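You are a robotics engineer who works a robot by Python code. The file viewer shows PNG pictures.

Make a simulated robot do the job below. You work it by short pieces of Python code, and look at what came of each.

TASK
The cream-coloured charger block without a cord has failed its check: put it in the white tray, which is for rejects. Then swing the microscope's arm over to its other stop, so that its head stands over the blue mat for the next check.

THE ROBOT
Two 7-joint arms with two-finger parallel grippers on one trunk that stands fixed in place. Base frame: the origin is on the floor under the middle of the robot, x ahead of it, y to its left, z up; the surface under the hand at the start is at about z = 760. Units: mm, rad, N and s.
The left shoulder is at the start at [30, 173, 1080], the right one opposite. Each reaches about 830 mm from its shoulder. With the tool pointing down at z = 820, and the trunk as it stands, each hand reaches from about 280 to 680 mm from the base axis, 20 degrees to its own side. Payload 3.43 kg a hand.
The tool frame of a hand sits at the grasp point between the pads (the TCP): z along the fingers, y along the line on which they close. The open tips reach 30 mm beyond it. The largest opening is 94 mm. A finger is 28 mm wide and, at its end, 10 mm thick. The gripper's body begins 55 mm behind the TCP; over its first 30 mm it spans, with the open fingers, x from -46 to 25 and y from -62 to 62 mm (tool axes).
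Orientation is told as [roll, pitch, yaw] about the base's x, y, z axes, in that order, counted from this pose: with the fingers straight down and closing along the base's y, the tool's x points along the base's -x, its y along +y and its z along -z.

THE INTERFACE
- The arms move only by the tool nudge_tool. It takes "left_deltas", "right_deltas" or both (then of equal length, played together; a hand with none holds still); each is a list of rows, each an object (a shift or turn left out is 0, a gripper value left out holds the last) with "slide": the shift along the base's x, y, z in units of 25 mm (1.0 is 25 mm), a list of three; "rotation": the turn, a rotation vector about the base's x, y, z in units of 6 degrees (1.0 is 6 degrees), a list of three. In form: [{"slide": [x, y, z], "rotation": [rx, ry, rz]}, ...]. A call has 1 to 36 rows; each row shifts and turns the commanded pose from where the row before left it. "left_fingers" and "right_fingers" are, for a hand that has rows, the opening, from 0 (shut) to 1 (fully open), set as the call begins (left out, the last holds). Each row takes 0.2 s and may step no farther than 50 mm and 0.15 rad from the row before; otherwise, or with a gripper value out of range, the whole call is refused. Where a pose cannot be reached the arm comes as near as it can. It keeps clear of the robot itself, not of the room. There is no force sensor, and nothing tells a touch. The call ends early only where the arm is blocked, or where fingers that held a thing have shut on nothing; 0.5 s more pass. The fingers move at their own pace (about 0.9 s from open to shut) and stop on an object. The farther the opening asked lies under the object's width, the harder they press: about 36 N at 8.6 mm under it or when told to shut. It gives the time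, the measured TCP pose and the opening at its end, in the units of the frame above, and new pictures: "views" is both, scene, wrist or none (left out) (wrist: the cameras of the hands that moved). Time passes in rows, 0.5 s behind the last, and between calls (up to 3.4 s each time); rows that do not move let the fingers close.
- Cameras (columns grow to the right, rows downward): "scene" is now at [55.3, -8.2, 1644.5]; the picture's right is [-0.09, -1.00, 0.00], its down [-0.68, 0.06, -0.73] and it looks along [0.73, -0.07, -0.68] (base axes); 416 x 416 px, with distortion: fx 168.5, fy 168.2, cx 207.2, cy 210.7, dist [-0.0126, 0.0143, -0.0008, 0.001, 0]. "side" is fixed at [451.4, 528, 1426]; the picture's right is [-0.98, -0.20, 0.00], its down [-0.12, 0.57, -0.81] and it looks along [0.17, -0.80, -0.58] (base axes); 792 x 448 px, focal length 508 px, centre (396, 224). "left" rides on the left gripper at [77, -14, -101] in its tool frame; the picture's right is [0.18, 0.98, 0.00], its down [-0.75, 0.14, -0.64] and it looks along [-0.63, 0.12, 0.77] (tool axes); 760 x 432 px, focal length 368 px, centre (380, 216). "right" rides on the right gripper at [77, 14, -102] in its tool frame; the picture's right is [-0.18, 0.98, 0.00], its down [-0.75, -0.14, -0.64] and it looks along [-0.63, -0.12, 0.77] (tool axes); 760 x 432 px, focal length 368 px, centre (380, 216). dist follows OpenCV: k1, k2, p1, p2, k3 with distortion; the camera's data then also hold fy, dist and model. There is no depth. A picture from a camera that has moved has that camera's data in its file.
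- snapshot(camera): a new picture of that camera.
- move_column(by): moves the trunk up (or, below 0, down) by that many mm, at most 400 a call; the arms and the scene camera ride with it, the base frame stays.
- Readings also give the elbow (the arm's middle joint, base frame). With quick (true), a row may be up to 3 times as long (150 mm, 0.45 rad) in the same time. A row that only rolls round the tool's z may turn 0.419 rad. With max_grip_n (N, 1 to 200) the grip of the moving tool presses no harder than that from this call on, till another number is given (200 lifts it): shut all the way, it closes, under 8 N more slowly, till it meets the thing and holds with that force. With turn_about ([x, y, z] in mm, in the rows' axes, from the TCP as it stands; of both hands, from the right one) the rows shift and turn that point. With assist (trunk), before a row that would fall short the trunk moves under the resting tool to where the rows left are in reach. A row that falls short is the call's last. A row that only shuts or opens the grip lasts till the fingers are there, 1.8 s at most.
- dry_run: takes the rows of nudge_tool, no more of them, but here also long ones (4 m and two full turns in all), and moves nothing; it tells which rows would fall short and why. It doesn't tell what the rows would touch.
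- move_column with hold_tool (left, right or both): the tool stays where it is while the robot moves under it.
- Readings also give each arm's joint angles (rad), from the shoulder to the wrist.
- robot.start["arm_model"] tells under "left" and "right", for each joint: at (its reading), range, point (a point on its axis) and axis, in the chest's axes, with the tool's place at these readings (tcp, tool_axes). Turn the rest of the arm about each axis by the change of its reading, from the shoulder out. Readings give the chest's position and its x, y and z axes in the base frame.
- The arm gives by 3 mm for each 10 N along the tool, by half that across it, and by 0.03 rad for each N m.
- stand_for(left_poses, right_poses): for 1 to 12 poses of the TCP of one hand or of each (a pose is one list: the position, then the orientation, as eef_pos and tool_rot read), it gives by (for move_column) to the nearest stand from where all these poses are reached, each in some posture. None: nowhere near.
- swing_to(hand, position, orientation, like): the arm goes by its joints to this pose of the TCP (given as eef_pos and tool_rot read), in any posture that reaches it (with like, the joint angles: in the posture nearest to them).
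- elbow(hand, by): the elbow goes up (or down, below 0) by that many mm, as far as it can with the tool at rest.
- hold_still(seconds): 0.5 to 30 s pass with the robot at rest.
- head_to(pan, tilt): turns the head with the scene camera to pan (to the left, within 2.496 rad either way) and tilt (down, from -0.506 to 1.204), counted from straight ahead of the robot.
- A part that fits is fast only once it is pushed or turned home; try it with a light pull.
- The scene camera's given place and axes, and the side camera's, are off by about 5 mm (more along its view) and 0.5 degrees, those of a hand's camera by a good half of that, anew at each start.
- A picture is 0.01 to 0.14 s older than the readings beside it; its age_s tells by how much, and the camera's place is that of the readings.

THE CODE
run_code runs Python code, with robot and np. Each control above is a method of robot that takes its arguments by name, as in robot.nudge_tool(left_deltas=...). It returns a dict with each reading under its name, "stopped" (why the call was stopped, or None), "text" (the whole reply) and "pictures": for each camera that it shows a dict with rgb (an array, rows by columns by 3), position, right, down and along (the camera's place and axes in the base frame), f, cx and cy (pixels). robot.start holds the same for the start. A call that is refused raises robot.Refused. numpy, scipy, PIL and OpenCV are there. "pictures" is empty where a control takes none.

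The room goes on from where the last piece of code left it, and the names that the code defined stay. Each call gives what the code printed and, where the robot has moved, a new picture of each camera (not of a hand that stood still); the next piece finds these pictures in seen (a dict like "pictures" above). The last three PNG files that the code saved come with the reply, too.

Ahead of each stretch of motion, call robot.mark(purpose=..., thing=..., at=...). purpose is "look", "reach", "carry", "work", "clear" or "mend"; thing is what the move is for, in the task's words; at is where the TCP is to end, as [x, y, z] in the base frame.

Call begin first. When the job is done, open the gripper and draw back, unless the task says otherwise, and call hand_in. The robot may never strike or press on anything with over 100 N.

Request:
begin()

```text
The code runs in /workdir/runs/start0.
time_s: 0.0
left_eef_pos: [422.9, 74.5, 1163.4]
left_tool_rot: [-0.001, -0.001, 0.001]
left_gripper_width: 94.0
left_joint angles: [-0.433, 0.347, 0.03, 1.525, -0.325, 1.438, 0.532]
left_elbow: [159.1, 216.5, 1376.0]
right_eef_pos: [399.5, -233.9, 1115.9]
right_tool_rot: [0.001, -0.001, -0.001]
right_gripper_width: 94.0
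right_joint angles: [-0.038, 0.136, 0.04, 1.782, -0.372, 1.272, 0.197]
right_elbow: [109.1, -276.4, 1372.3]
trunk travel left (down, up): [-196.0, 214.0]
chest position: [0.2, -0.3, 1079.4]
chest axes: [[1.0, 0.0, 0.0], [0.0, 1.0, 0.0], [0.0, 0.0, 1.0]]
head pan, tilt: [-0.094, 0.745]
at 0 s; pictures: scene, right, left, side
```

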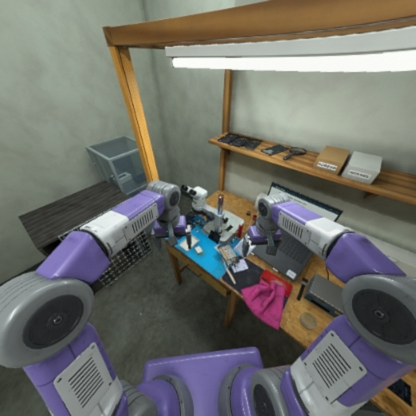

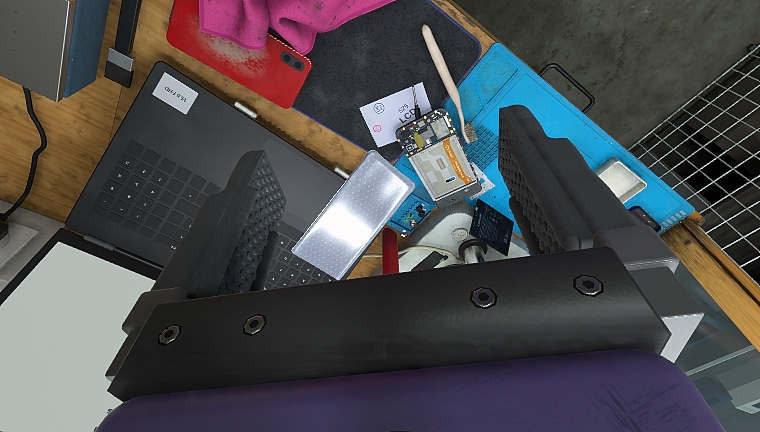

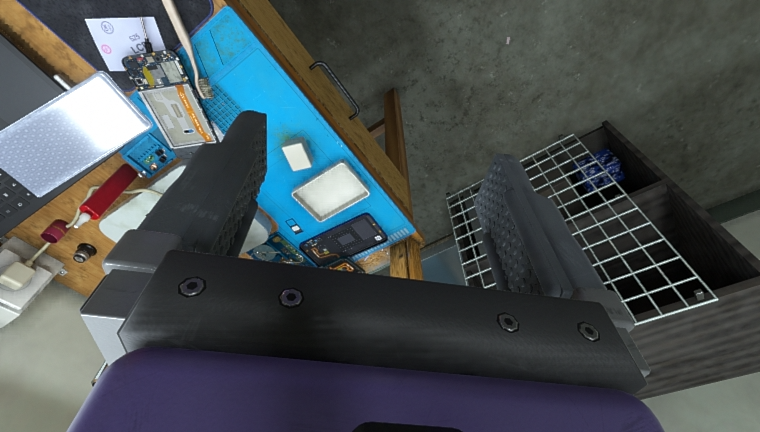

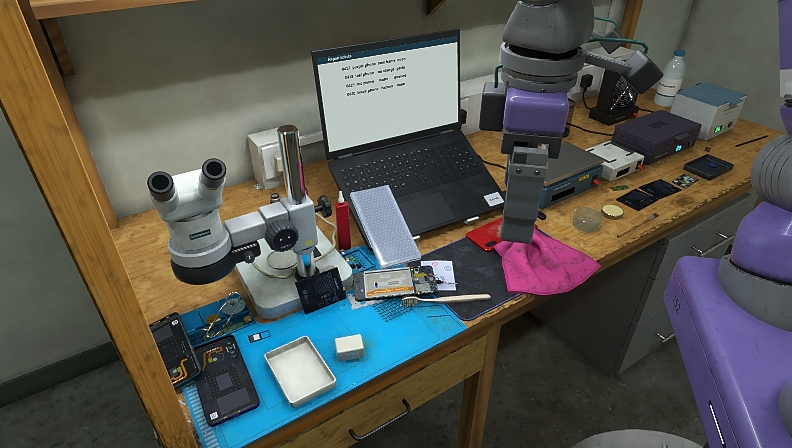

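```python
import numpy as np, cv2
from PIL import Image
S=robot.start
print(S.keys())
for k,p in S['pictures'].items():
    print(k,{a:(b if a!='rgb' else b.shape) for a,b in p.items()})
print(S['arm_model'])
def crop(p,x0,y0,x1,y1,s,name):
    im=Image.fromarray(p['rgb'][y0:y1,x0:x1]).resize(((x1-x0)*s,(y1-y0)*s),Image.BICUBIC)
    im.save(name)
P=S['pictures']
crop(P['side'],130,110,400,330,4,'a.png')
crop(P['scene'],160,170,270,280,8,'b.png')
crop(P['left'],220,100,420,280,5,'c.png')
```

```text
dict_keys(['stopped', 'text', 'time_s', 'left_eef_pos', 'left_tool_rot', 'left_gripper_width', 'left_joint angles', 'left_elbow', 'right_eef_pos', 'right_tool_rot', 'right_gripper_width', 'right_joint angles', 'right_elbow', 'trunk travel left (down, up)', 'chest position', 'chest axes', 'head pan, tilt', 'pictures', 'arm_model'])
scene {'position': array([  55.3,   -8.2, 1644.5]), 'right': array([-0.0947, -0.9955,  0.    ]), 'down': array([-0.6754,  0.0643, -0.7347]), 'along': array([ 0.7314, -0.0696, -0.6784]), 'f': 168.5, 'cx': 207.2, 'cy': 210.7, 'fy': 168.2, 'dist': array([-0.0126,  0.0143, -0.0008,  0.001 ,  0.    ]), 'model': 'radial', 'age_s': 0.1, 'rgb': (416, 416, 3)}
right {'position': array([ 321.5, -217.7, 1219.4]), 'right': array([1.835e-01, 9.830e-01, 6.000e-04]), 'down': array([ 0.754 , -0.1411,  0.6415]), 'along': array([ 0.6307, -0.1173, -0.7671]), 'f': 367.7, 'cx': 380.0, 'cy': 216.0, 'age_s': 0.097, 'rgb': (432, 760, 3)}
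left {'position': array([ 344.8,   60.1, 1265.9]), 'right': array([-1.835e-01,  9.830e-01, -7.000e-04]), 'down': array([0.7542, 0.1412, 0.6412]), 'along': array([ 0.6304,  0.1172, -0.7674]), 'f': 367.7, 'cx': 380.0, 'cy': 216.0, 'age_s': 0.119, 'rgb': (432, 760, 3)}
side {'position': array([ 451.4,  528. , 1426. ]), 'right': array([-0.9791, -0.2036,  0.    ]), 'down': array([-0.1181,  0.5681, -0.8145]), 'along': array([ 0.1658, -0.7974, -0.5802]), 'f': 508.4, 'cx': 396.0, 'cy': 224.0, 'age_s': 0.103, 'rgb': (448, 792, 3)}
{'left': {'at': [-0.43267, 0.34662, 0.02967, 1.52542, -0.32498, 1.43798, 0.53198], 'range': [[-2.25147, 2.25147], [-1.46608, 2.05949], [-2.56563, 2.56563], [0.03491, 2.56563], [-2.86234, 2.86234], [-2.00713, 2.00713], [-3.00197, 3.00197]], 'point': [[30.0, 119.2, -148.5], [30.0, 173.4, 0.0], [59.8, 191.7, 90.2], [159.3, 216.1, 294.4], [250.2, 175.7, 315.1], [423.1, 74.0, 288.4], [423.1, 74.0, 218.4]], 'axis': [[0.0, 0.3429, 0.9394], [0.4192, 0.8528, -0.3113], [-0.3085, -0.1887, -0.9323], [0.4444, 0.838, -0.3166], [-0.8542, 0.5029, 0.1322], [0.5073, 0.8618, -0.0001], [-0.0001, 0.0001, 1.0]], 'slides': [False, False, False, False, False, False, False], 'tcp': [423.1, 73.9, 83.4], 'tool_axes': [[-1.0, 0.0, -0.0001], [0.0, 1.0, -0.0001], [0.0001, -0.0001, -1.0]]}, 'right': {'at': [-0.03787, 0.13631, 0.03979, 1.7825, -0.37158, 1.27147, 0.19687], 'range': [[-2.25147, 2.25147], [-1.46608, 2.05949], [-2.56563, 2.56563], [0.03491, 2.56563], [-2.86234, 2.86234], [-2.00713, 2.00713], [-3.00197, 3.00197]], 'point': [[30.0, -119.2, -148.5], [30.0, -173.4, 0.0], [43.1, -205.8, 90.2], [108.8, -277.2, 297.0], [210.2, -270.1, 300.5], [399.8, -232.3, 240.9], [399.8, -232.3, 170.9]], 'axis': [[0.0, 0.3429, -0.9394], [-0.0378, 0.9387, 0.3427], [0.1358, -0.3349, 0.9324], [-0.0772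, 0.9347, 0.347], [0.9371, 0.1868, -0.2949], [-0.1955, 0.9807, 0.0], [0.0, 0.0, -1.0]], 'slides': [False, False, False, False, False, False, False], 'tcp': [399.8, -232.3, 35.9], 'tool_axes': [[-1.0, 0.0001, 0.0], [0.0001, 1.0, 0.0], [0.0, 0.0, -1.0]]}}
at 0 s; pictures: a.png, b.png, c.png
```

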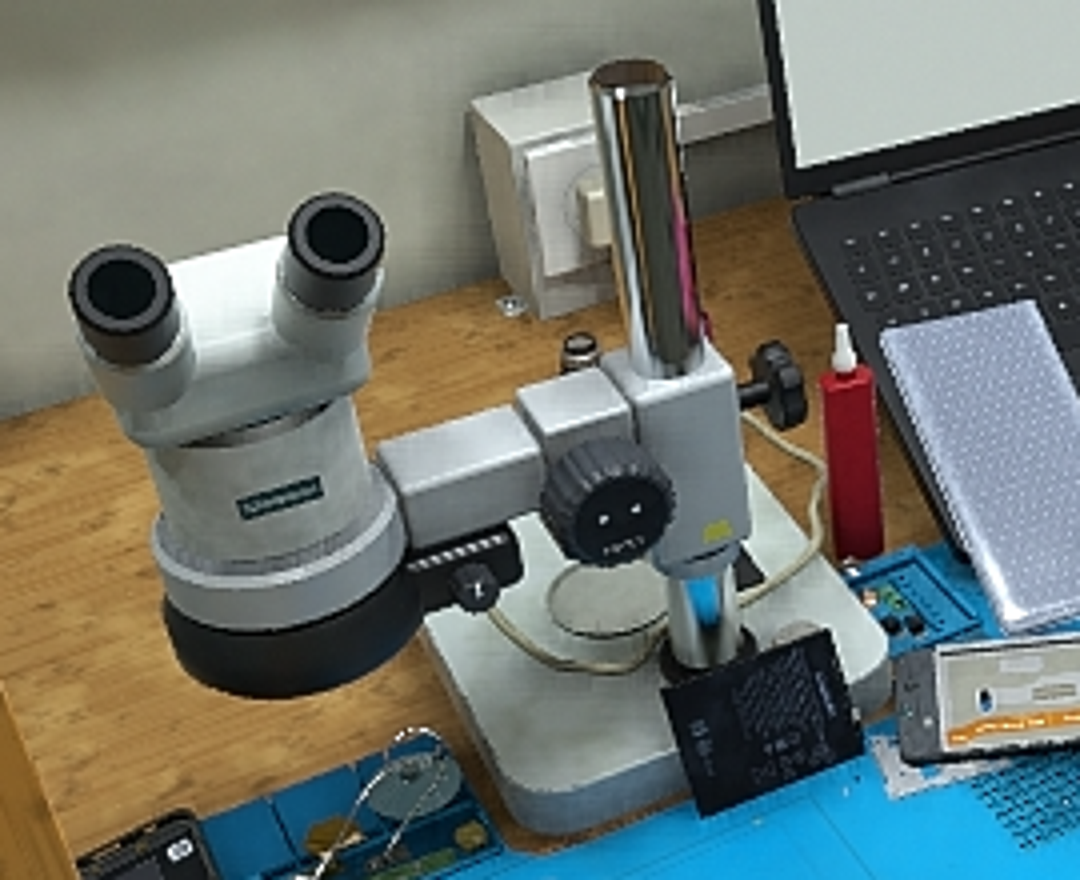

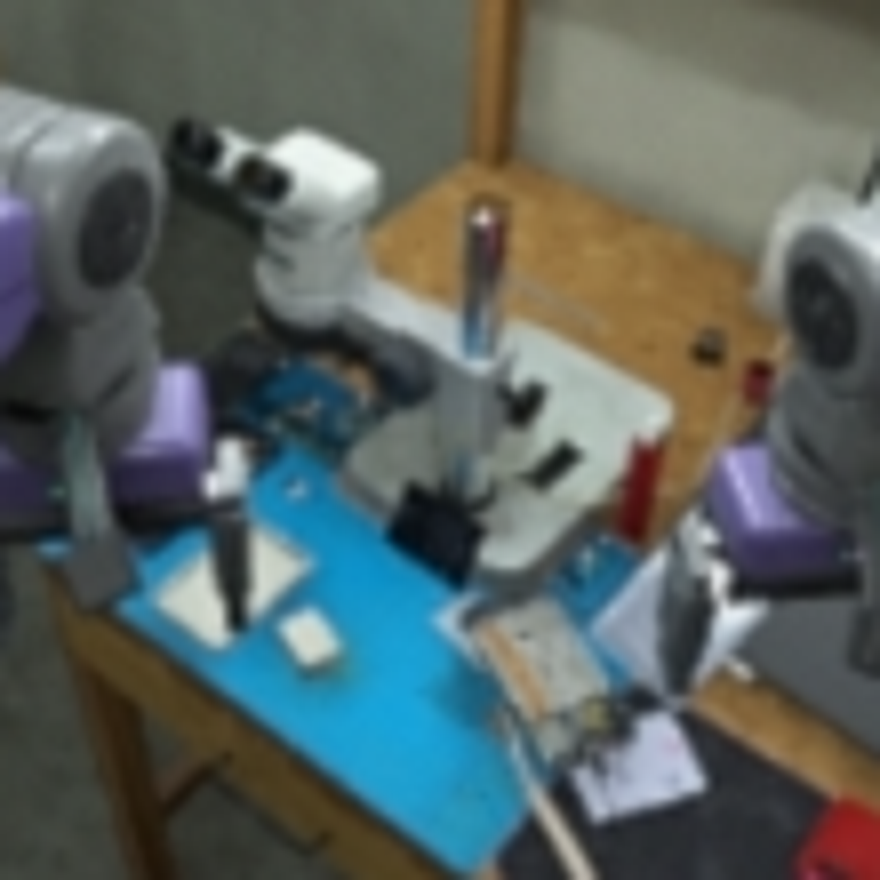

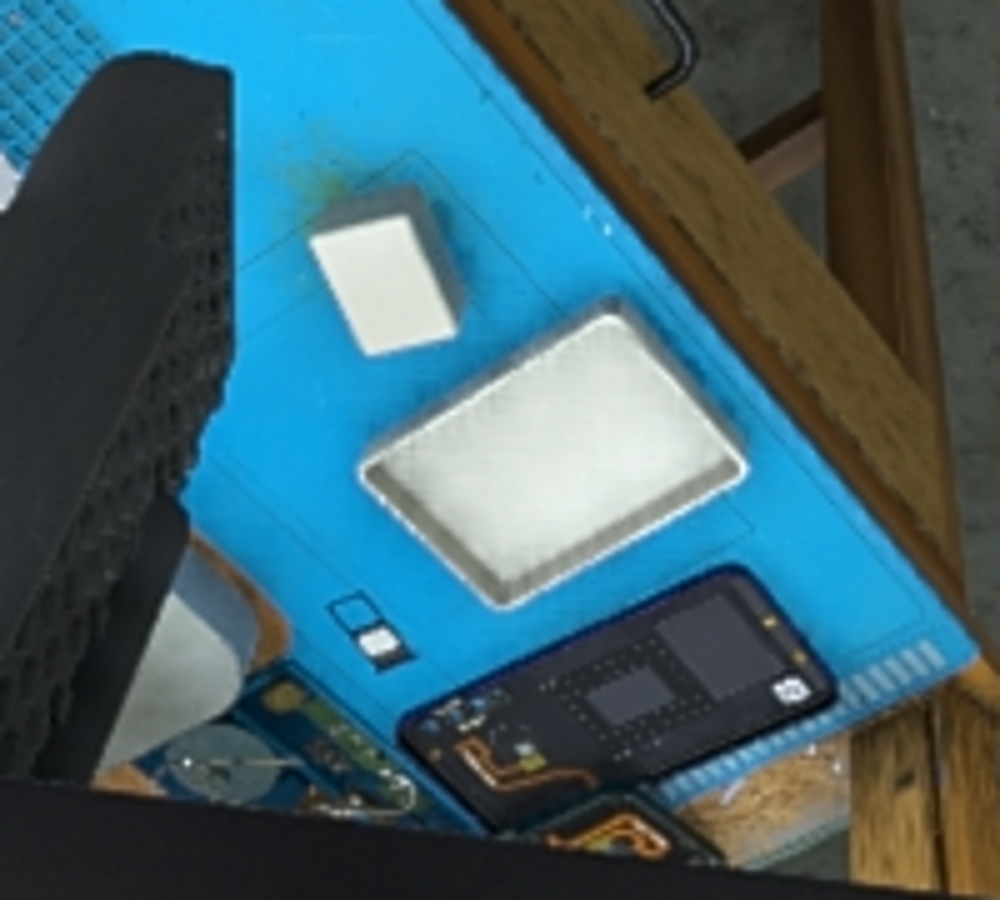

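```python
def ray(p,u,v):
    if 'dist' in p:
        K=np.array([[p['f'],0,p['cx']],[0,p['fy'],p['cy']],[0,0,1]])
        x,y=cv2.undistortPoints(np.array([[[u,v]]],float),K,np.array(p['dist']))[0,0]
    else:
        x=(u-p['cx'])/p['f'];y=(v-p['cy'])/p['f']
    d=p['along']+x*p['right']+y*p['down']
    return np.array(p['position'],float),d/np.linalg.norm(d)
def onz(p,u,v,z):
    o,d=ray(p,u,v);return o+d*(z-o[2])/d[2]
def tri(*obs):
    A=np.zeros((3,3));b=np.zeros(3);R=[]
    for p,u,v in obs:
        o,d=ray(p,u,v);M=np.eye(3)-np.outer(d,d);A+=M;b+=M@o;R.append((o,M))
    X=np.linalg.solve(A,b)
    return X.round(1),[round(float(np.linalg.norm(M@(X-o))),1) for o,M in R]
def proj(p,X):
    d=np.array(X,float)-p['position'];z=d@p['along'];x=d@p['right']/z;y=d@p['down']/z
    if 'dist' in p:
        k1,k2,p1,p2,k3=p['dist'];r2=x*x+y*y;f=1+k1*r2+k2*r2*r2
        x,y=x*f+2*p1*x*y+p2*(r2+2*x*x),y*f+p1*(r2+2*y*y)+2*p2*x*y
        return np.array([p['cx']+p['f']*x,p['cy']+p['fy']*y])
    return np.array([p['cx']+p['f']*x,p['cy']+p['f']*y])
crop(P['side'],240,310,400,420,7,'a.png')
crop(P['right'],560,130,720,250,6,'b.png')
crop(P['left'],0,130,200,330,5,'c.png')
```

```text
at 0 s; pictures: a.png, b.png, c.png
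```

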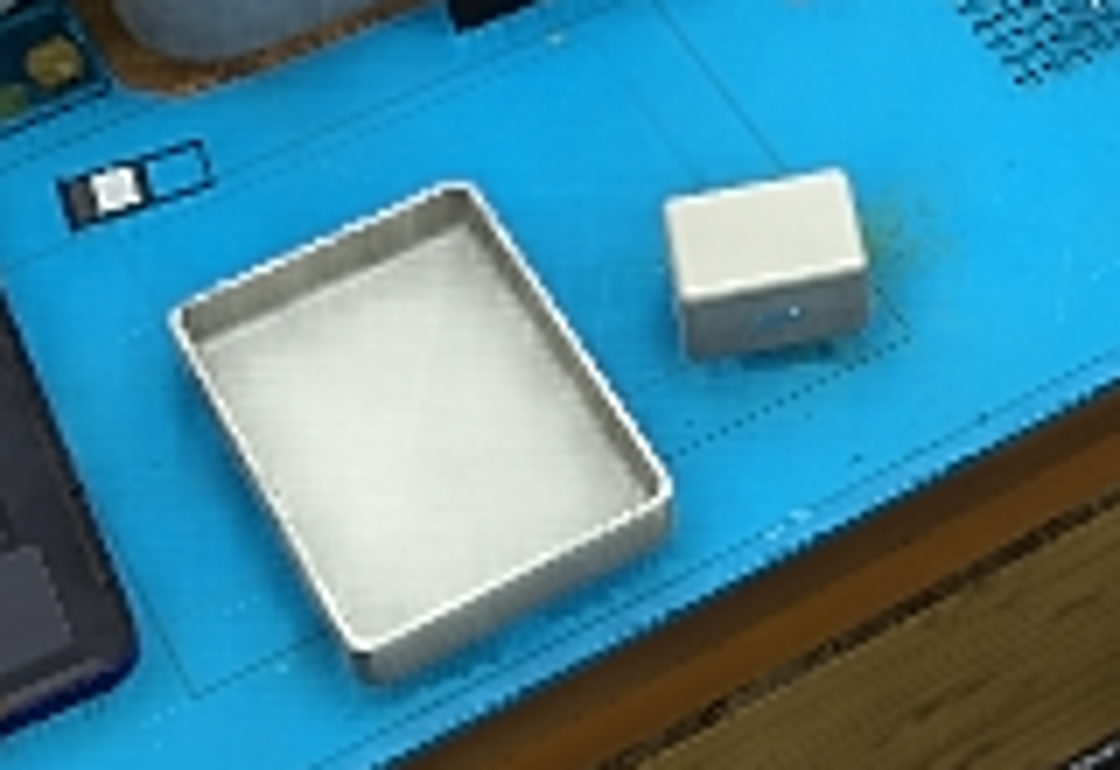

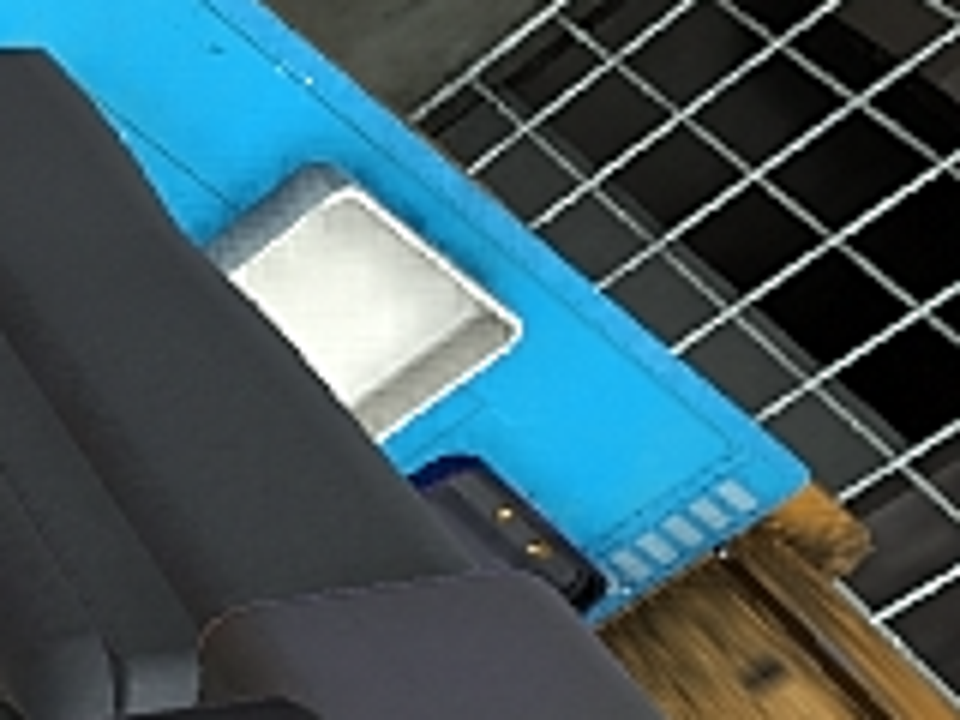

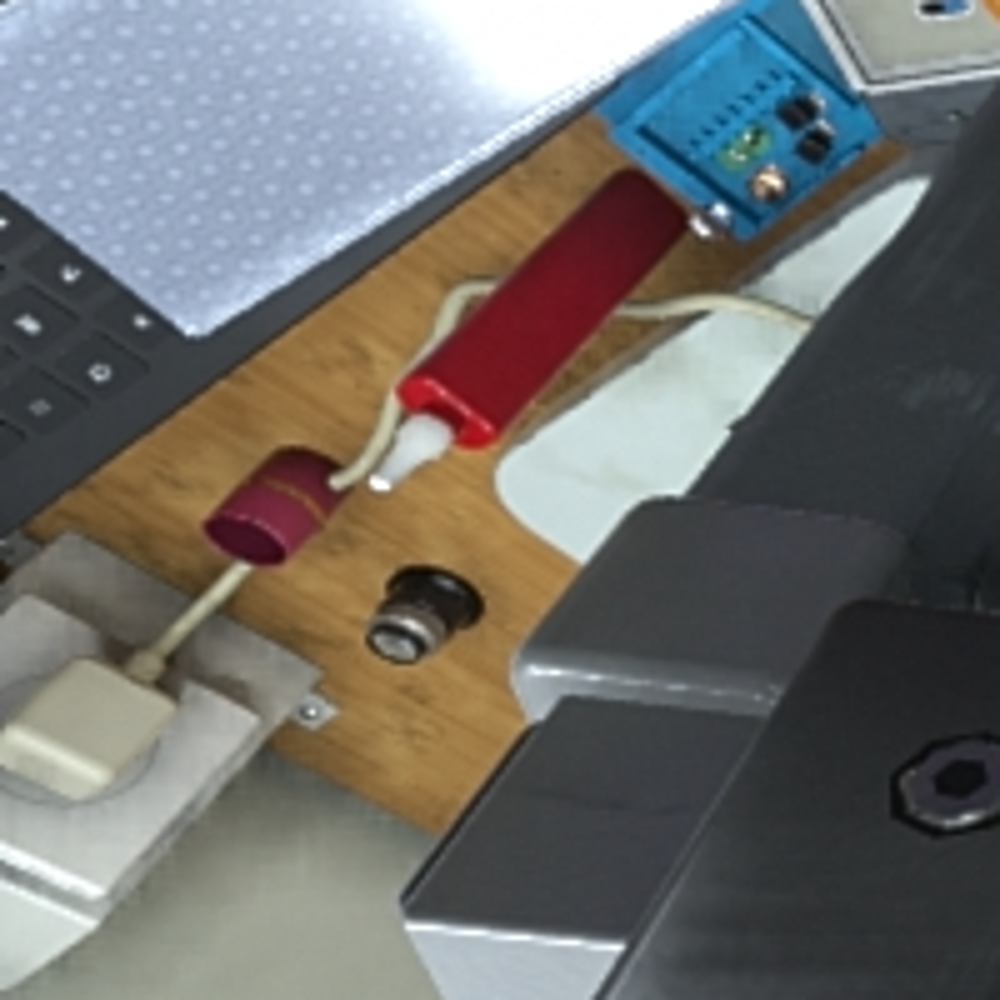

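```python
sd=lambda a,b:(P['side'],240+a/7,310+b/7)
lf=lambda a,b:(P['left'],220+a/5,100+b/5)
rt=lambda a,b:(P['right'],560+a/6,130+b/6)
print('block')
for s,l in [((665,200),(366,357)),((843,168),(308,238)),((868,262),(405,212)),((686,302),(460,333))]:
    print(tri(sd(*s),lf(*l)))
print('tray')
for s,l in [((462,180),(358,468)),((672,490),(612,310)),((358,652),(750,468)),((168,315),(503,610))]:
    print(tri(sd(*s),lf(*l)))
print(tri(sd(672,490),lf(612,310),rt(347,186)),tri(sd(358,652),lf(750,468),rt(523,328)))
print('sim',tri(sd(115,190),lf(378,640)))
s2=lambda a,b:(P['side'],130+a/4,110+b/4)
sc=lambda a,b:(P['scene'],160+a/8,170+b/8)
print('post top',tri(s2(632,75),sc(486,213)))
print('eyepiece',tri(s2(120,292),sc(195,142)),tri(s2(336,235),sc(262,180)))
print('block scene',proj(P['scene'],tri(sd(765,235),lf(385,285))[0]), 160+310/8,170+635/8)
print('clamp top',tri(s2(668,365),sc(478,360)))
print('red tube tip',tri(s2(842,325),(P['left'],380/5,130+485/5)))
```

```text
block
(array([668.7, -12.5, 789.7]), [3.8, 3.8])
(array([630.4, -30.6, 789.6]), [3.8, 3.8])
(array([617. ,  -3.4, 789.8]), [3.4, 3.4])
(array([655.3,  15. , 788.8]), [3.8, 3.8])
tray
(array([720.2, -15.6, 780.5]), [2.6, 2.6])
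(array([645.4,  59. , 779.3]), [3.2, 3.2])
(array([698.2, 110.6, 777.5]), [3.1, 3.1])
(array([773.1,  36.1, 779.6]), [3.0, 3.0])
(array([646.1,  58.4, 778.5]), [3.6, 2.9, 0.8]) (array([698.5, 110.5, 777.1]), [3.1, 3.1, 0.2])
sim (array([808.4,  -8.1, 765.6]), [2.9, 2.9])
post top (array([ 761.6, -148.5, 1088.3]), [1.8, 1.8])
eyepiece (array([ 856.2,   45.8, 1093.1]), [1.8, 1.8]) (array([ 8.0580e+02, -2.0000e-01,  1.0939e+03]), [2.0, 2.0])
block scene [197.94065133 249.26907402] 198.75 249.375
clamp top (array([ 762.7, -150.6,  951.9]), [3.6, 3.6])
red tube tip (array([ 726.5, -267.8,  909.8]), [1.1, 1.1])
at 0 s; pictures: none, as the robot has not moved
```

```python
def avg(cam,n=6):
    ps=[robot.snapshot(camera=cam)['pictures'][cam] for i in range(n)]
    p=dict(ps[0]);p['rgb']=np.mean([q['rgb'].astype(float) for q in ps],0).round().astype(np.uint8);return p
A={c:avg(c) for c in ['scene','side','right']}
crop(A['scene'],170,175,250,255,12,'a.png')
crop(A['side'],130,110,350,330,5,'b.png')
crop(A['right'],370,170,550,290,6,'c.png')
print(A['scene']['position'],A['right']['position'])
```

```text
[  55.3   -8.2 1644.5] [ 321.5 -217.7 1219.4]
at 0 s; pictures: a.png, b.png, c.png
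```

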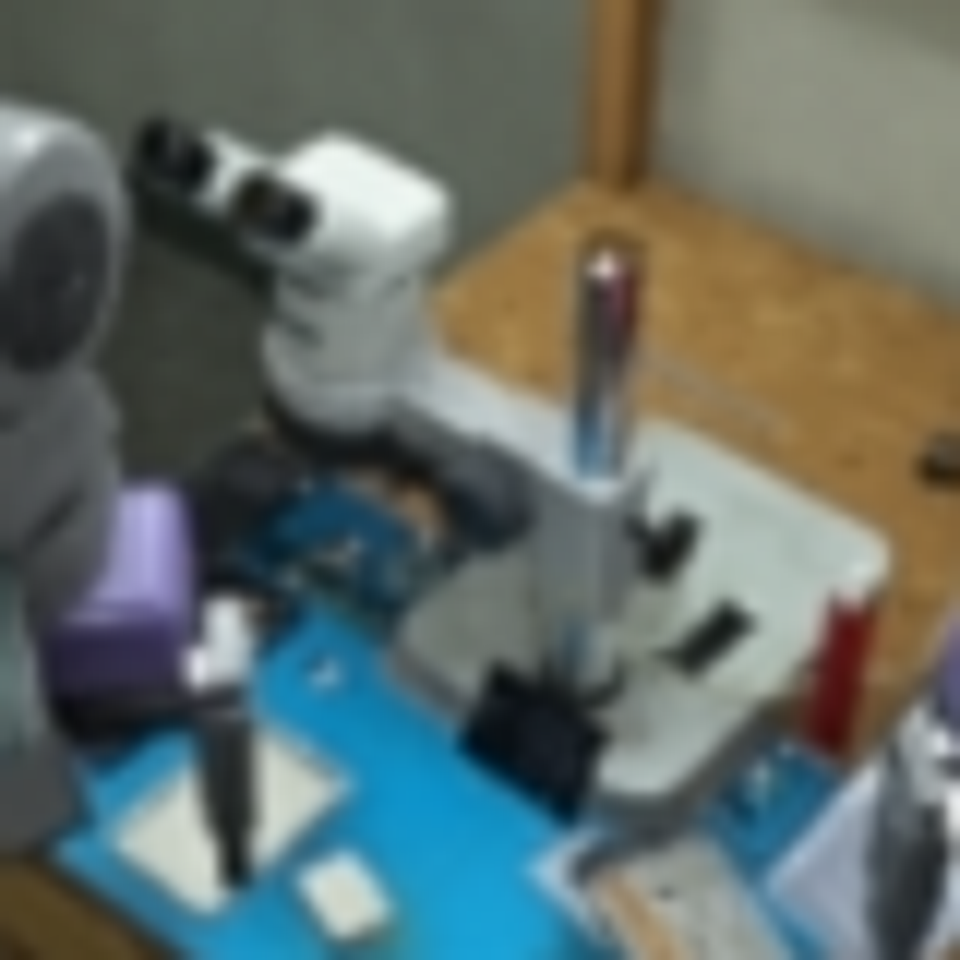

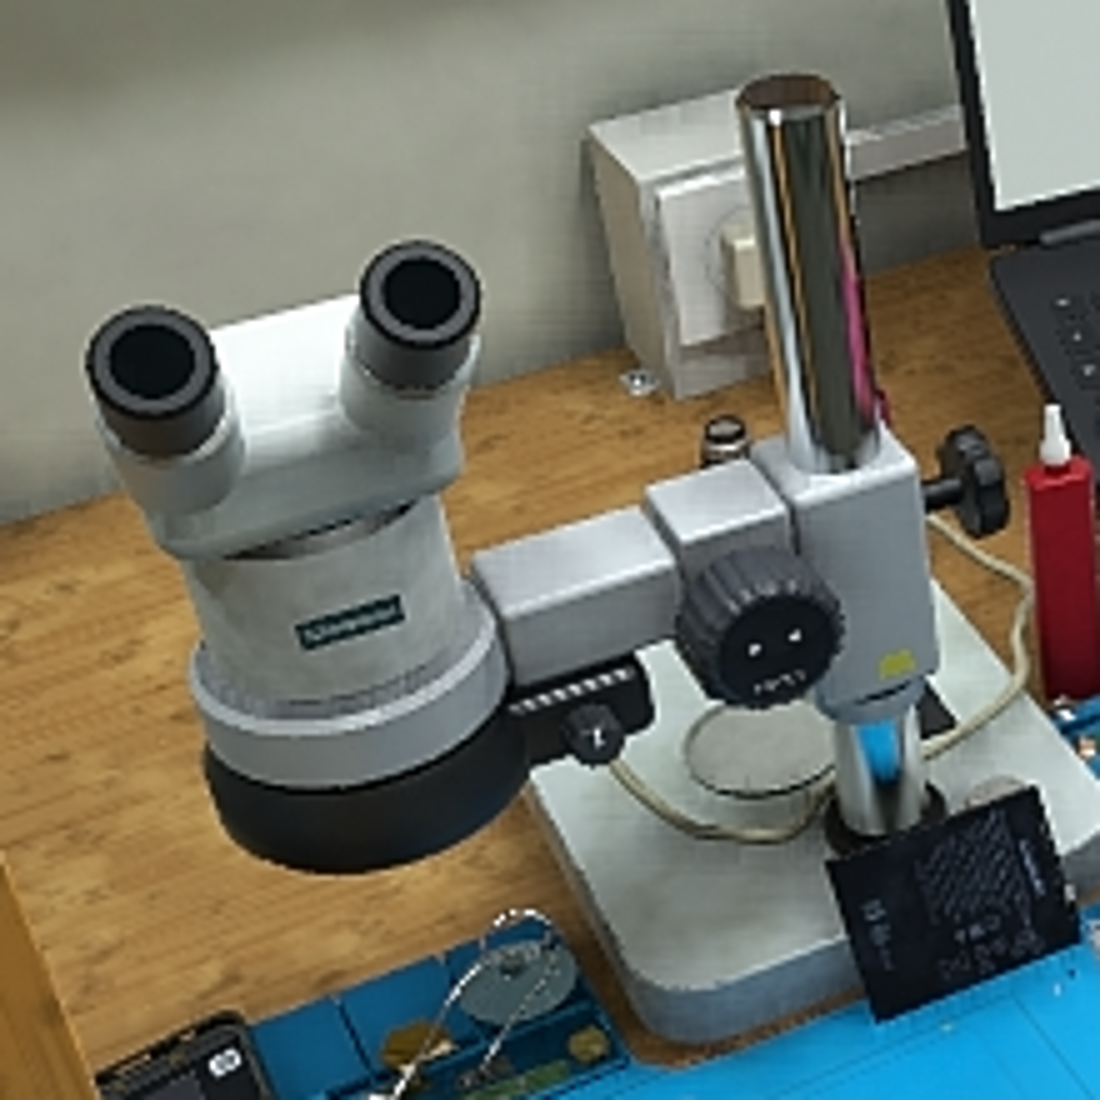

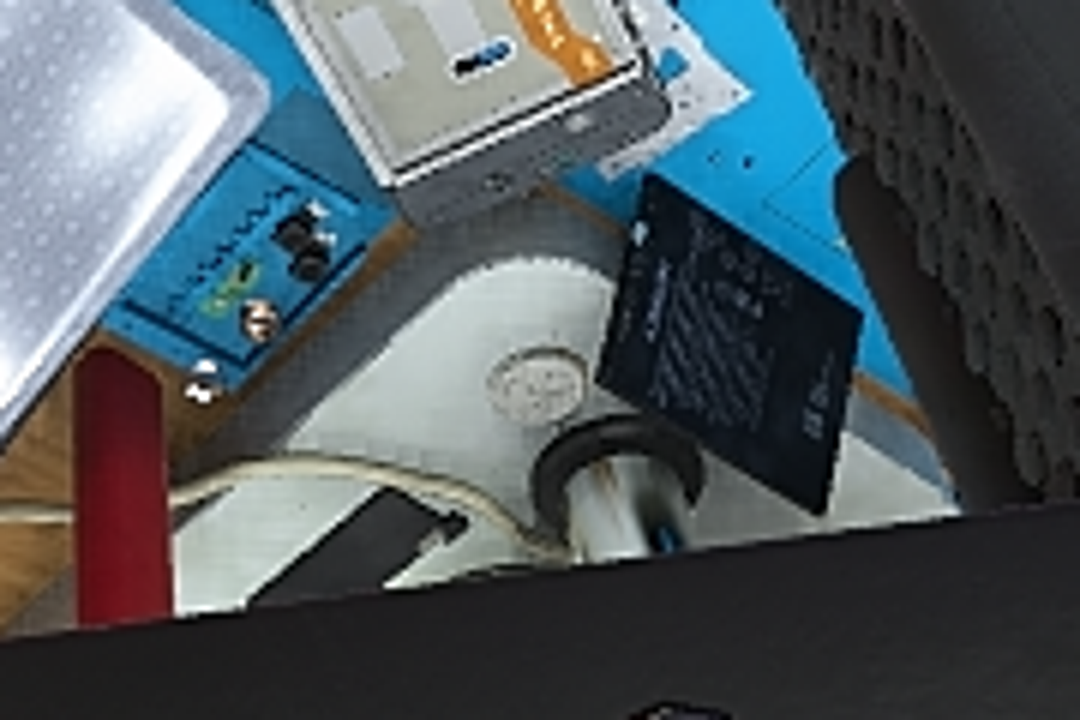

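```python
s3=lambda a,b:(P['side'],130+a/5,110+b/5)
sc=lambda a,b:(P['scene'],170+a/12,175+b/12)
r3=lambda a,b:(P['right'],370+a/6,170+b/6)
print('battery',tri(s3(828,862),r3(826,515)),tri(s3(1037,787),r3(597,385)),tri(s3(877,1022),r3(865,318)),tri(s3(1082,940),r3(648,172)))
print('post foot',tri(s3(885,815),r3(620,478)))
print('label',tri(s3(350,620),sc(300,328)))
print('focus knob',tri(s3(778,655),sc(480,510)))
print('arm top centre',tri(s3(572,560),sc(455,390)))
for z in (940,950):
  print(z,'arm top corners',[onz(*s3(*q),z).round(0) for q in [(472,553),(640,505),(678,565),(505,618)]])
  print(z,'block top corners',[onz(*s3(*q),z).round(0) for q in [(643,487),(750,458),(790,512),(680,545)]])
  print(z,'ring',[onz(*s3(*q),z).round(0) for q in [(190,680),(505,630),(310,735)]])
# bench edge & upright
print('edge',onz(P['side'],250,440,762),onz(P['side'],470,325,762))
print('upright',onz(P['left'],418,240,760),onz(P['left'],391,248,760))
print(robot.stand_for(left_poses=[[643,-8,795,0,0,0.45]]))
```

```text
battery (array([764.8, -97.6, 818.7]), [1.9, 1.9]) (array([ 706. , -154.2,  818.1]), [3.4, 3.4]) (array([744.4, -74.3, 767.1]), [2.9, 2.9]) (array([ 684.8, -131. ,  765.6]), [2.7, 2.7])
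post foot (array([ 763. , -146.6,  798.7]), [1.3, 1.3])
label (array([861.8,  -8.9, 973.7]), [0.1, 0.1])
focus knob (array([770.6, -92.5, 916.9]), [4.8, 4.8])
arm top centre (array([833.3, -86.5, 947.5]), [1.6, 1.6])
940 arm top corners [array([872., -91., 940.]), array([ 829., -129.,  940.]), array([802., -99., 940.]), array([844., -60., 940.])]
940 block top corners [array([ 833., -140.,  940.]), array([ 804., -165.,  940.]), array([ 777., -136.,  940.]), array([ 806., -110.,  940.])]
940 ring [array([925., -10., 940.]), array([841., -54., 940.]), array([874.,   7., 940.])]
950 arm top corners [array([863., -79., 950.]), array([ 821., -116.,  950.]), array([795., -86., 950.]), array([836., -48., 950.])]
950 block top corners [array([ 825., -126.,  950.]), array([ 796., -151.,  950.]), array([ 770., -122.,  950.]), array([799., -97., 950.])]
950 ring [array([915.,   1., 950.]), array([833., -42., 950.]), array([866.,  18., 950.])]
edge [735.85157442 171.3098759  762.        ] [ 451.24373289 -111.09069183  762.        ]
upright [805.41183394 219.06381591 760.        ] [835.71937318 173.06099864 760.        ]
{'stopped': None, 'text': 'by: None', 'by': None, 'pictures': {}}
at 0 s; pictures: scene, side
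```

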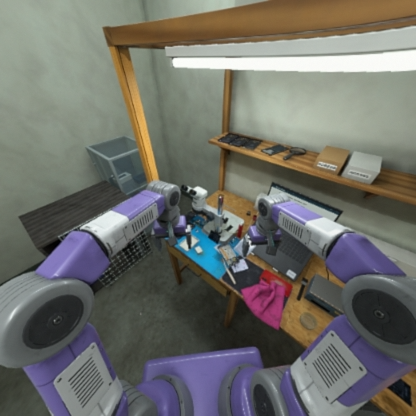

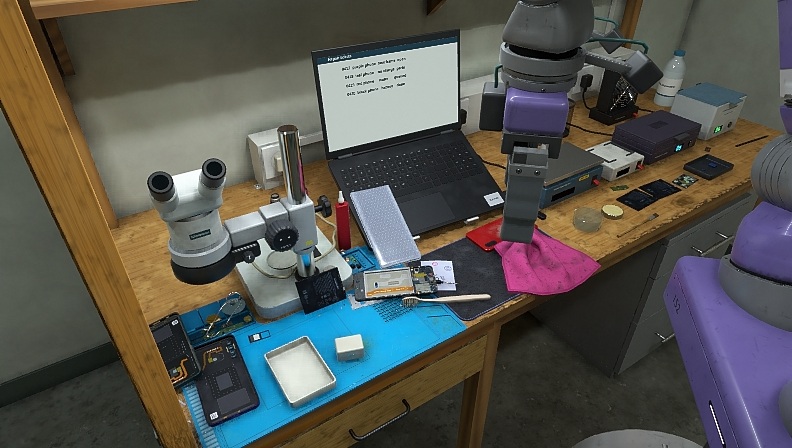

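```python
from scipy.spatial.transform import Rotation as Rot, Slerp
R0=np.diag([-1.,1,-1])
def Rrpy(r): return Rot.from_euler('xyz',r).as_matrix()@R0
def rpy(R): return Rot.from_matrix(R@R0.T).as_euler('xyz')
last=S
def pose(h,r=None):
    r=r or last
    return np.array(r[h+'_eef_pos'],float),Rrpy(r[h+'_tool_rot'])
def rows_from(poses):
    out=[]
    for (p0,Ra),(p1,Rb) in zip(poses[:-1],poses[1:]):
        out.append({'slide':((p1-p0)/25).tolist(),'rotation':(Rot.from_matrix(Rb@Ra.T).as_rotvec()/np.radians(6)).tolist()})
    return out
def ease(n):
    t=np.linspace(0,1,n+1);return 0.35*t+0.65*(3*t*t-2*t**3)
def path(p0,Ra,p1,Rb,n,ctrl=()):
    pts=[np.array(p0,float)]+[np.array(c,float) for c in ctrl]+[np.array(p1,float)]
    rv=Rot.from_matrix(Rb@Ra.T).as_rotvec();out=[]
    for s in ease(n):
        q=pts
        while len(q)>1:q=[a*(1-s)+b*s for a,b in zip(q[:-1],q[1:])]
        out.append((q[0],Rot.from_rotvec(rv*s).as_matrix()@Ra))
    return out
AM=S['arm_model']
def fk(h,q,chest=(0.2,-0.3,1079.4)):
    m=AM[h];R=np.eye(3);t=np.zeros(3);pts=[]
    for i in range(7):
        p=np.array(m['point'][i]);a=np.array(m['axis'][i]);a=a/np.linalg.norm(a)
        pts.append(R@p+t+chest)
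        Ri=Rot.from_rotvec(a*(q[i]-m['at'][i])).as_matrix()
        t=t+R@(p-Ri@p);R=R@Ri
    return R@np.array(m['tcp'])+t+chest,R@np.array(m['tool_axes']).T,pts
Rg=Rrpy([0,np.radians(-35),np.radians(25.5)])
blk=np.array([643,-8,777.]);zt=Rg[:,2]
g=blk-zt*22; g[2]=800
pre=g-zt*70+[0,0,25]
print(g,pre)
p0,Ra=pose('left')
tr=np.array([709,47.5,0])-[643,-8,0]
ps=path(p0,Ra,pre,Rg,14)+path(pre,Rg,g,Rg,5)[1:]+path(g,Rg,g+tr,Rg,10,ctrl=[g+[0,0,60],g+tr+[0,0,60]])[1:]
print(robot.dry_run(left_deltas=rows_from(ps))['text'])
```

```text
[631.61056368 -13.43248246 800.        ] [595.37144812 -30.71765391 882.3406431 ]
every row is in reach
at 0 s; pictures: scene, side
```

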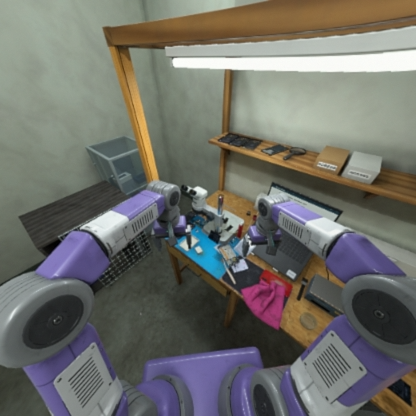

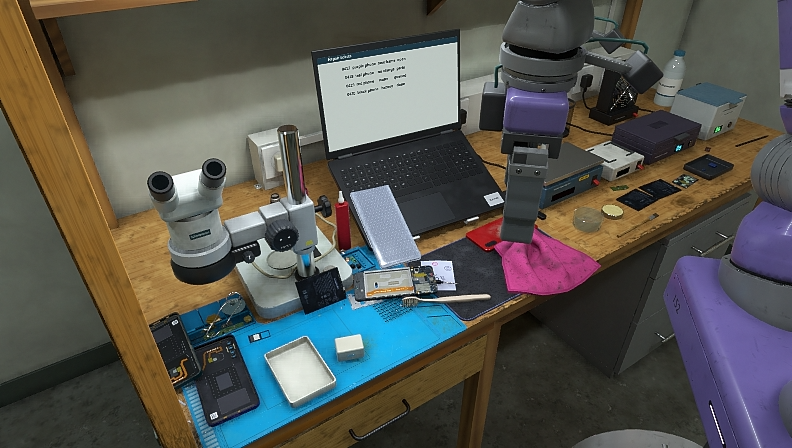

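```python
robot.mark(purpose='reach',thing='cream-coloured charger block without a cord',at=g.round(0).tolist())
last=robot.nudge_tool(left_deltas=rows_from(path(p0,Ra,pre,Rg,14)),left_fingers=0.62,views='both')
print(last['text'])
L1=last['pictures']['left']
```

```text
time_s: 3.2
left_eef_pos: [596.2, -31.2, 882.4]
left_tool_rot: [0.002, -0.607, 0.445]
left_gripper_width: 57.8
left_joint angles: [-0.714, 1.189, -0.414, 1.36, -0.798, 0.593, 1.597]
left_elbow: [276.4, 21.7, 1231.8]
right_eef_pos: [399.5, -234.0, 1115.9]
right_tool_rot: [0.001, -0.001, -0.001]
right_gripper_width: 94.0
right_joint angles: [-0.038, 0.136, 0.04, 1.782, -0.372, 1.272, 0.197]
right_elbow: [109.1, -276.4, 1372.3]
left joints allow a turn about the tool's z of: [4.712, -2.618]
trunk travel left (down, up): [-196.0, 214.0]
chest position: [0.2, -0.4, 1079.4]
chest axes: [[1.0, 0.0, 0.0], [0.0, 1.0, 0.0001], [0.0, -0.0001, 1.0]]
head pan, tilt: [-0.094, 0.745]
at 3 s; pictures: scene, left, side
```

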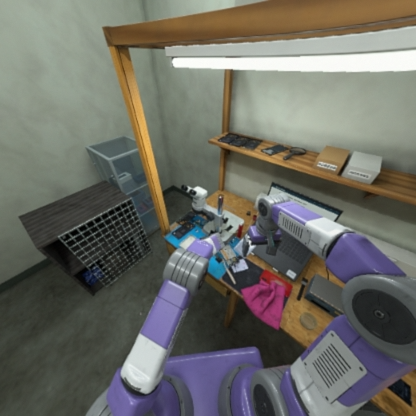

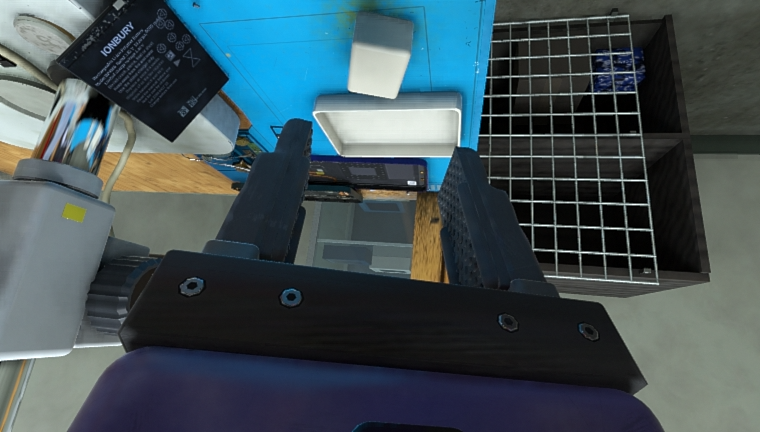

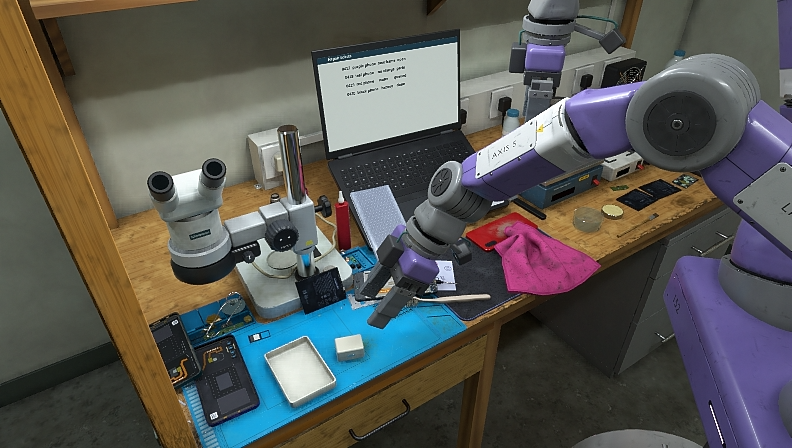

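```python
L1=seen['left'];S1=seen['side']
crop(L1,300,0,480,170,6,'a.png')
crop(S1,320,160,520,370,5,'b.png')
crop(S1,490,0,640,130,6,'c.png')
print(L1['position'])
```

```text
[493.5 -95.9 922.5]
at 3 s; pictures: a.png, b.png, c.png
```

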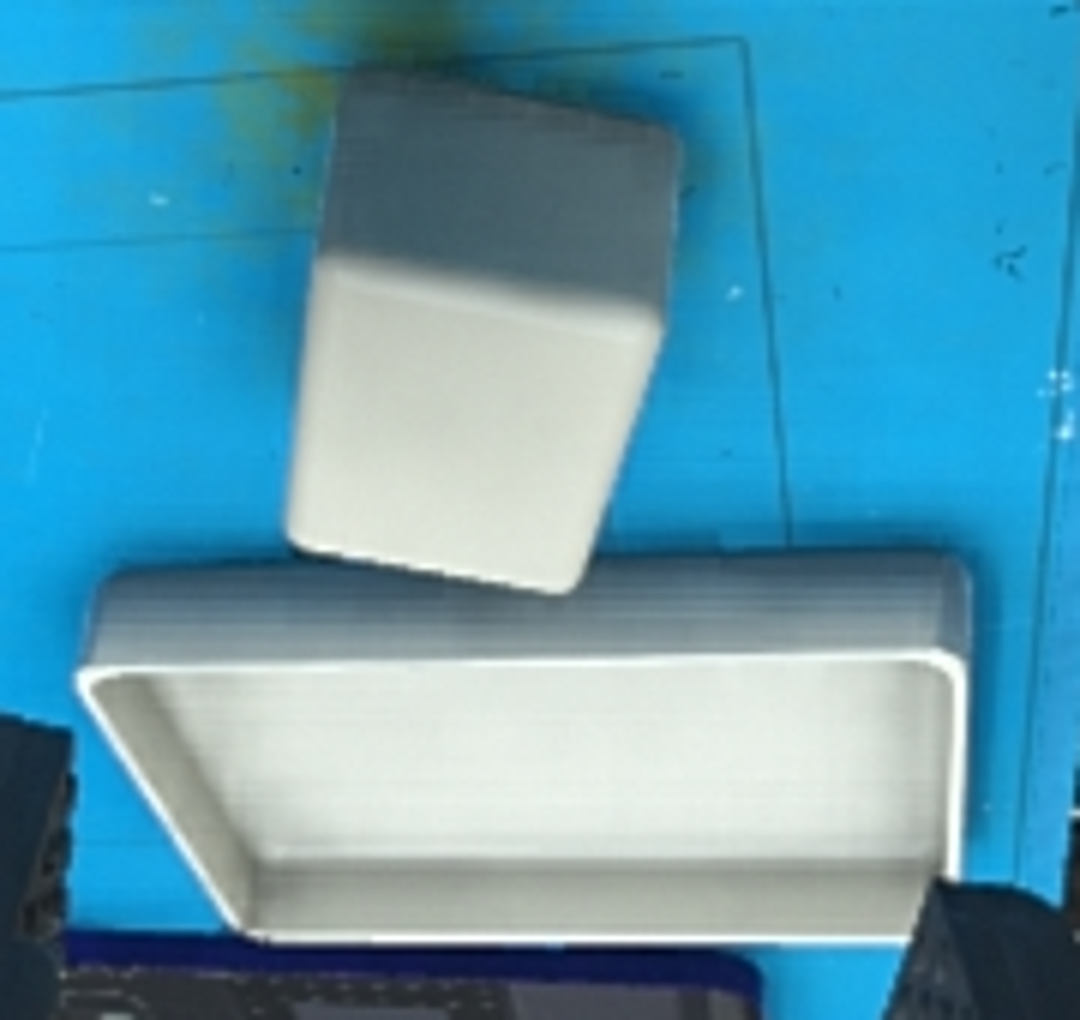

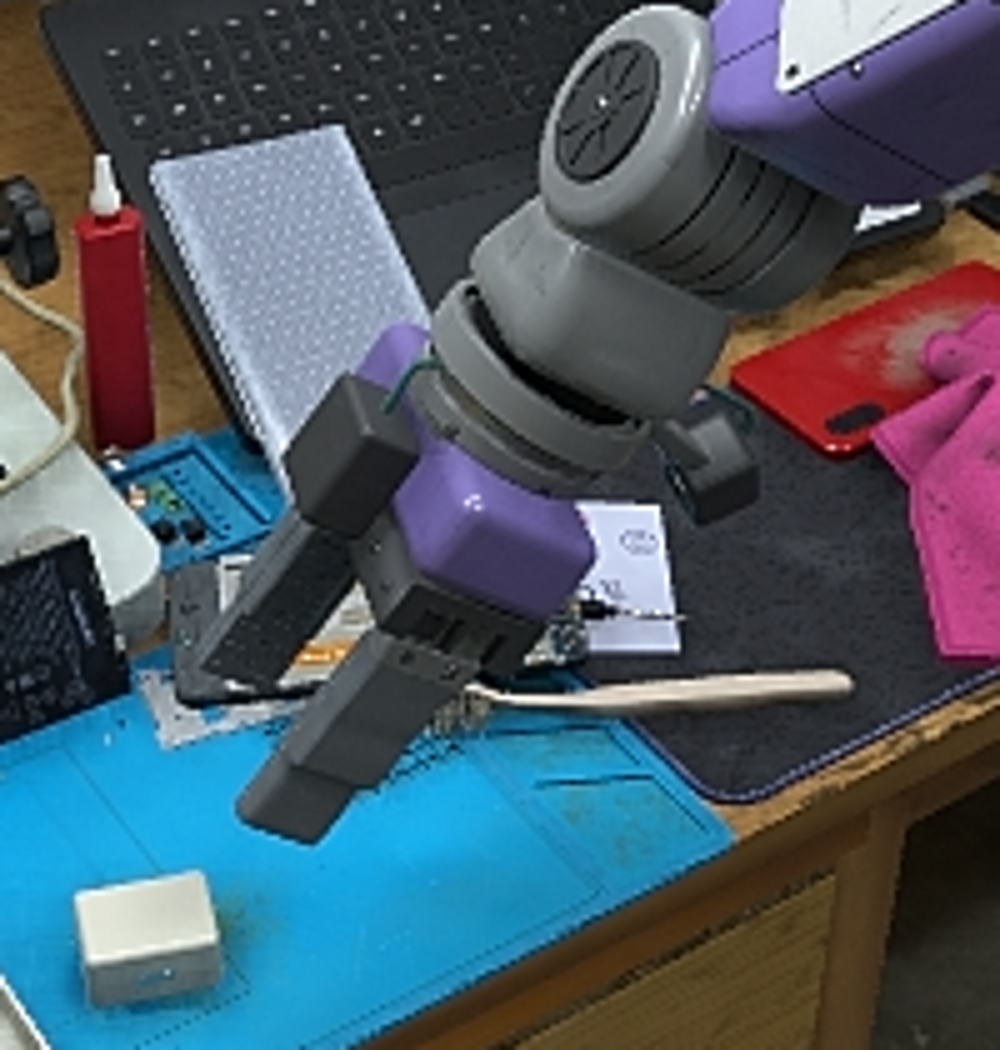

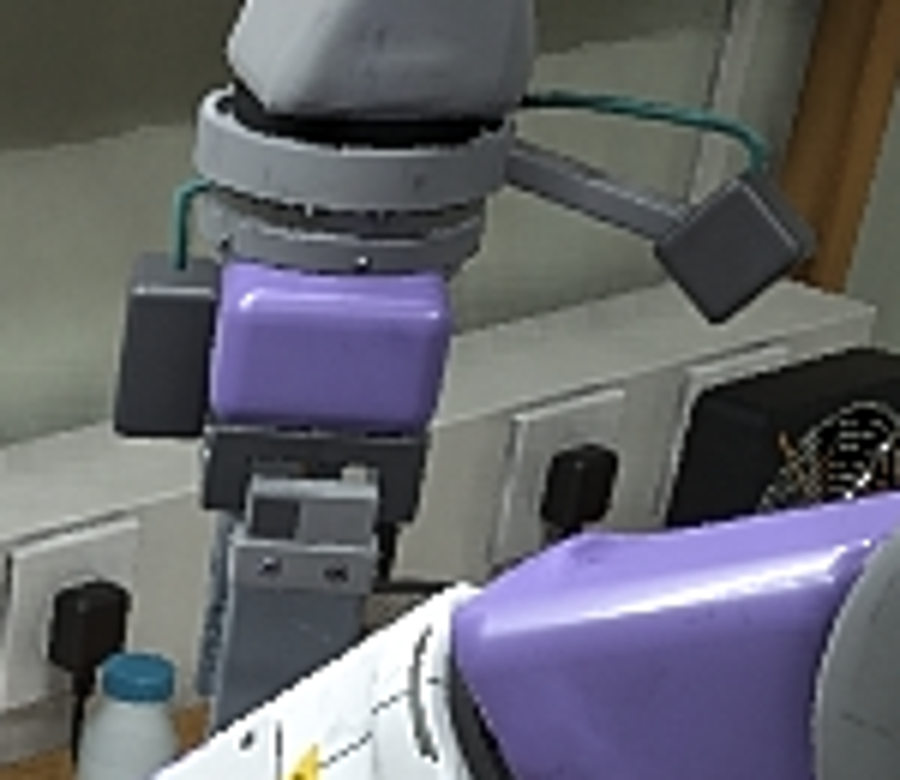

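```python
l1=lambda a,b:(L1,300+a/6,b/6)
B=[((665,200),(366,357),(283,545)),((843,168),(308,238),(318,266)),((868,262),(405,212),(668,326)),((686,302),(460,333),(578,600))]
for s,l,m in B: print(tri(sd(*s),lf(*l),l1(*m)),tri(lf(*l),l1(*m)),onz(*l1(*m),789).round(1))
T=[((462,180),(358,468),(76,675)),((672,490),(612,310),(960,652)),((168,315),(503,610),(240,940))]
for s,l,m in T: print(tri(sd(*s),lf(*l),l1(*m)),tri(lf(*l),l1(*m)))
print('mat mark',tri(sd(910,338),lf(415,150),l1(744,38)),tri(lf(415,150),l1(744,38)))
print('bottom',onz(*l1(340,62),763),onz(*l1(685,130),763))
p,R=pose('left')
for sy in(-1,1):
  for sx in (-1,1):
    X=p+R@[sx*11,sy*29,30];print(sy,sx,(proj(L1,X)-[300,0])*6,(proj(S1,X)-[320,160])*5,(proj(S1,p+R@[sx*11,sy*39,30])-[320,160])*5)
```

```text
(array([669.8, -13.4, 790.4]), [5.3, 2.3, 3.1]) (array([672.3, -14.3, 791.3]), [0.5, 0.5]) [676.1 -13.  789. ]
(array([631.5, -31.1, 791.2]), [5.6, 1.9, 3.7]) (array([633.3, -32.2, 793. ]), [0.9, 0.9]) [638.9 -30.5 789. ]
(array([618.6,  -4.3, 790.5]), [5.2, 1.5, 3.8]) (array([620.9,  -5.2, 791.4]), [1.2, 1.2]) [624.8  -3.5 789. ]
(array([656.5,  14.3, 789.9]), [5.6, 2.0, 3.6]) (array([658.7,  13.2, 791.4]), [0.8, 0.8]) [662.9  15.2 789. ]
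(array([720. , -15.3, 783.2]), [4.1, 1.3, 2.8]) (array([719.8, -16.5, 785.7]), [0.7, 0.7])
(array([646.6,  58.6, 780.8]), [5.1, 1.4, 3.7]) (array([648.2,  57.4, 782.5]), [1.2, 1.2])
(array([773. ,  35.9, 782.2]), [4.7, 1.4, 3.3]) (array([773.3,  34.5, 784.6]), [0.9, 0.9])
mat mark (array([610.5,  -5. , 766.4]), [6.5, 2.4, 4.1]) (array([612.9,  -6.2, 768.3]), [0.9, 0.9])
bottom [643.51916814 -29.21990211 763.        ] [ 6.29327005e+02 -5.60526687e-01  7.63000000e+02]
-1 -1 [ 40.94398979 998.51370221] [191.86801017 664.45933109] [186.29382958 643.75141813]
-1 1 [ 61.27429315 708.3236272 ] [248.43787505 683.78110006] [242.3978077  663.15752811]
1 -1 [ 840.32224859 1123.87368386] [226.46527787 792.98713807] [232.85295548 816.7171679 ]
1 1 [934.96961458 858.92020128] [285.89275699 811.66931839] [292.80163584 835.25941293]
at 3 s; pictures: none, as the robot has not moved
```

```python
g=np.array([635,-14.3,801.])
p,R=pose('left')
robot.mark(purpose='reach',thing='cream-coloured charger block without a cord',at=g.tolist())
last=robot.nudge_tool(left_deltas=rows_from(path(p,R,g,Rg,6)))
print(last['left_eef_pos'],last['left_tool_rot'],last['stopped'])
if last['stopped'] is None and np.linalg.norm(np.array(last['left_eef_pos'])-g)<4:
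    last=robot.nudge_tool(left_deltas=[{}],left_fingers=0,max_grip_n=20,views='both')
    print(last['text'])
```

```text
[633.9, -14.0, 800.3] [-0.002, -0.613, 0.44] None
time_s: 6.4
left_eef_pos: [633.9, -14.0, 800.3]
left_tool_rot: [-0.001, -0.611, 0.44]
left_gripper_width: 31.2
left_joint angles: [-0.581, 1.415, -0.421, 1.126, -0.796, 0.534, 1.574]
left_elbow: [307.6, 22.7, 1152.0]
right_eef_pos: [399.5, -233.9, 1115.9]
right_tool_rot: [0.001, -0.001, -0.001]
right_gripper_width: 94.0
right_joint angles: [-0.038, 0.136, 0.04, 1.782, -0.372, 1.272, 0.197]
right_elbow: [109.1, -276.4, 1372.3]
left joints allow a turn about the tool's z of: [4.712, -2.443]
trunk travel left (down, up): [-196.0, 214.0]
chest position: [0.2, -0.3, 1079.4]
chest axes: [[1.0, 0.0, 0.0], [0.0, 1.0, 0.0], [0.0, 0.0, 1.0]]
head pan, tilt: [-0.094, 0.745]
at 6 s; pictures: scene, left, side
```

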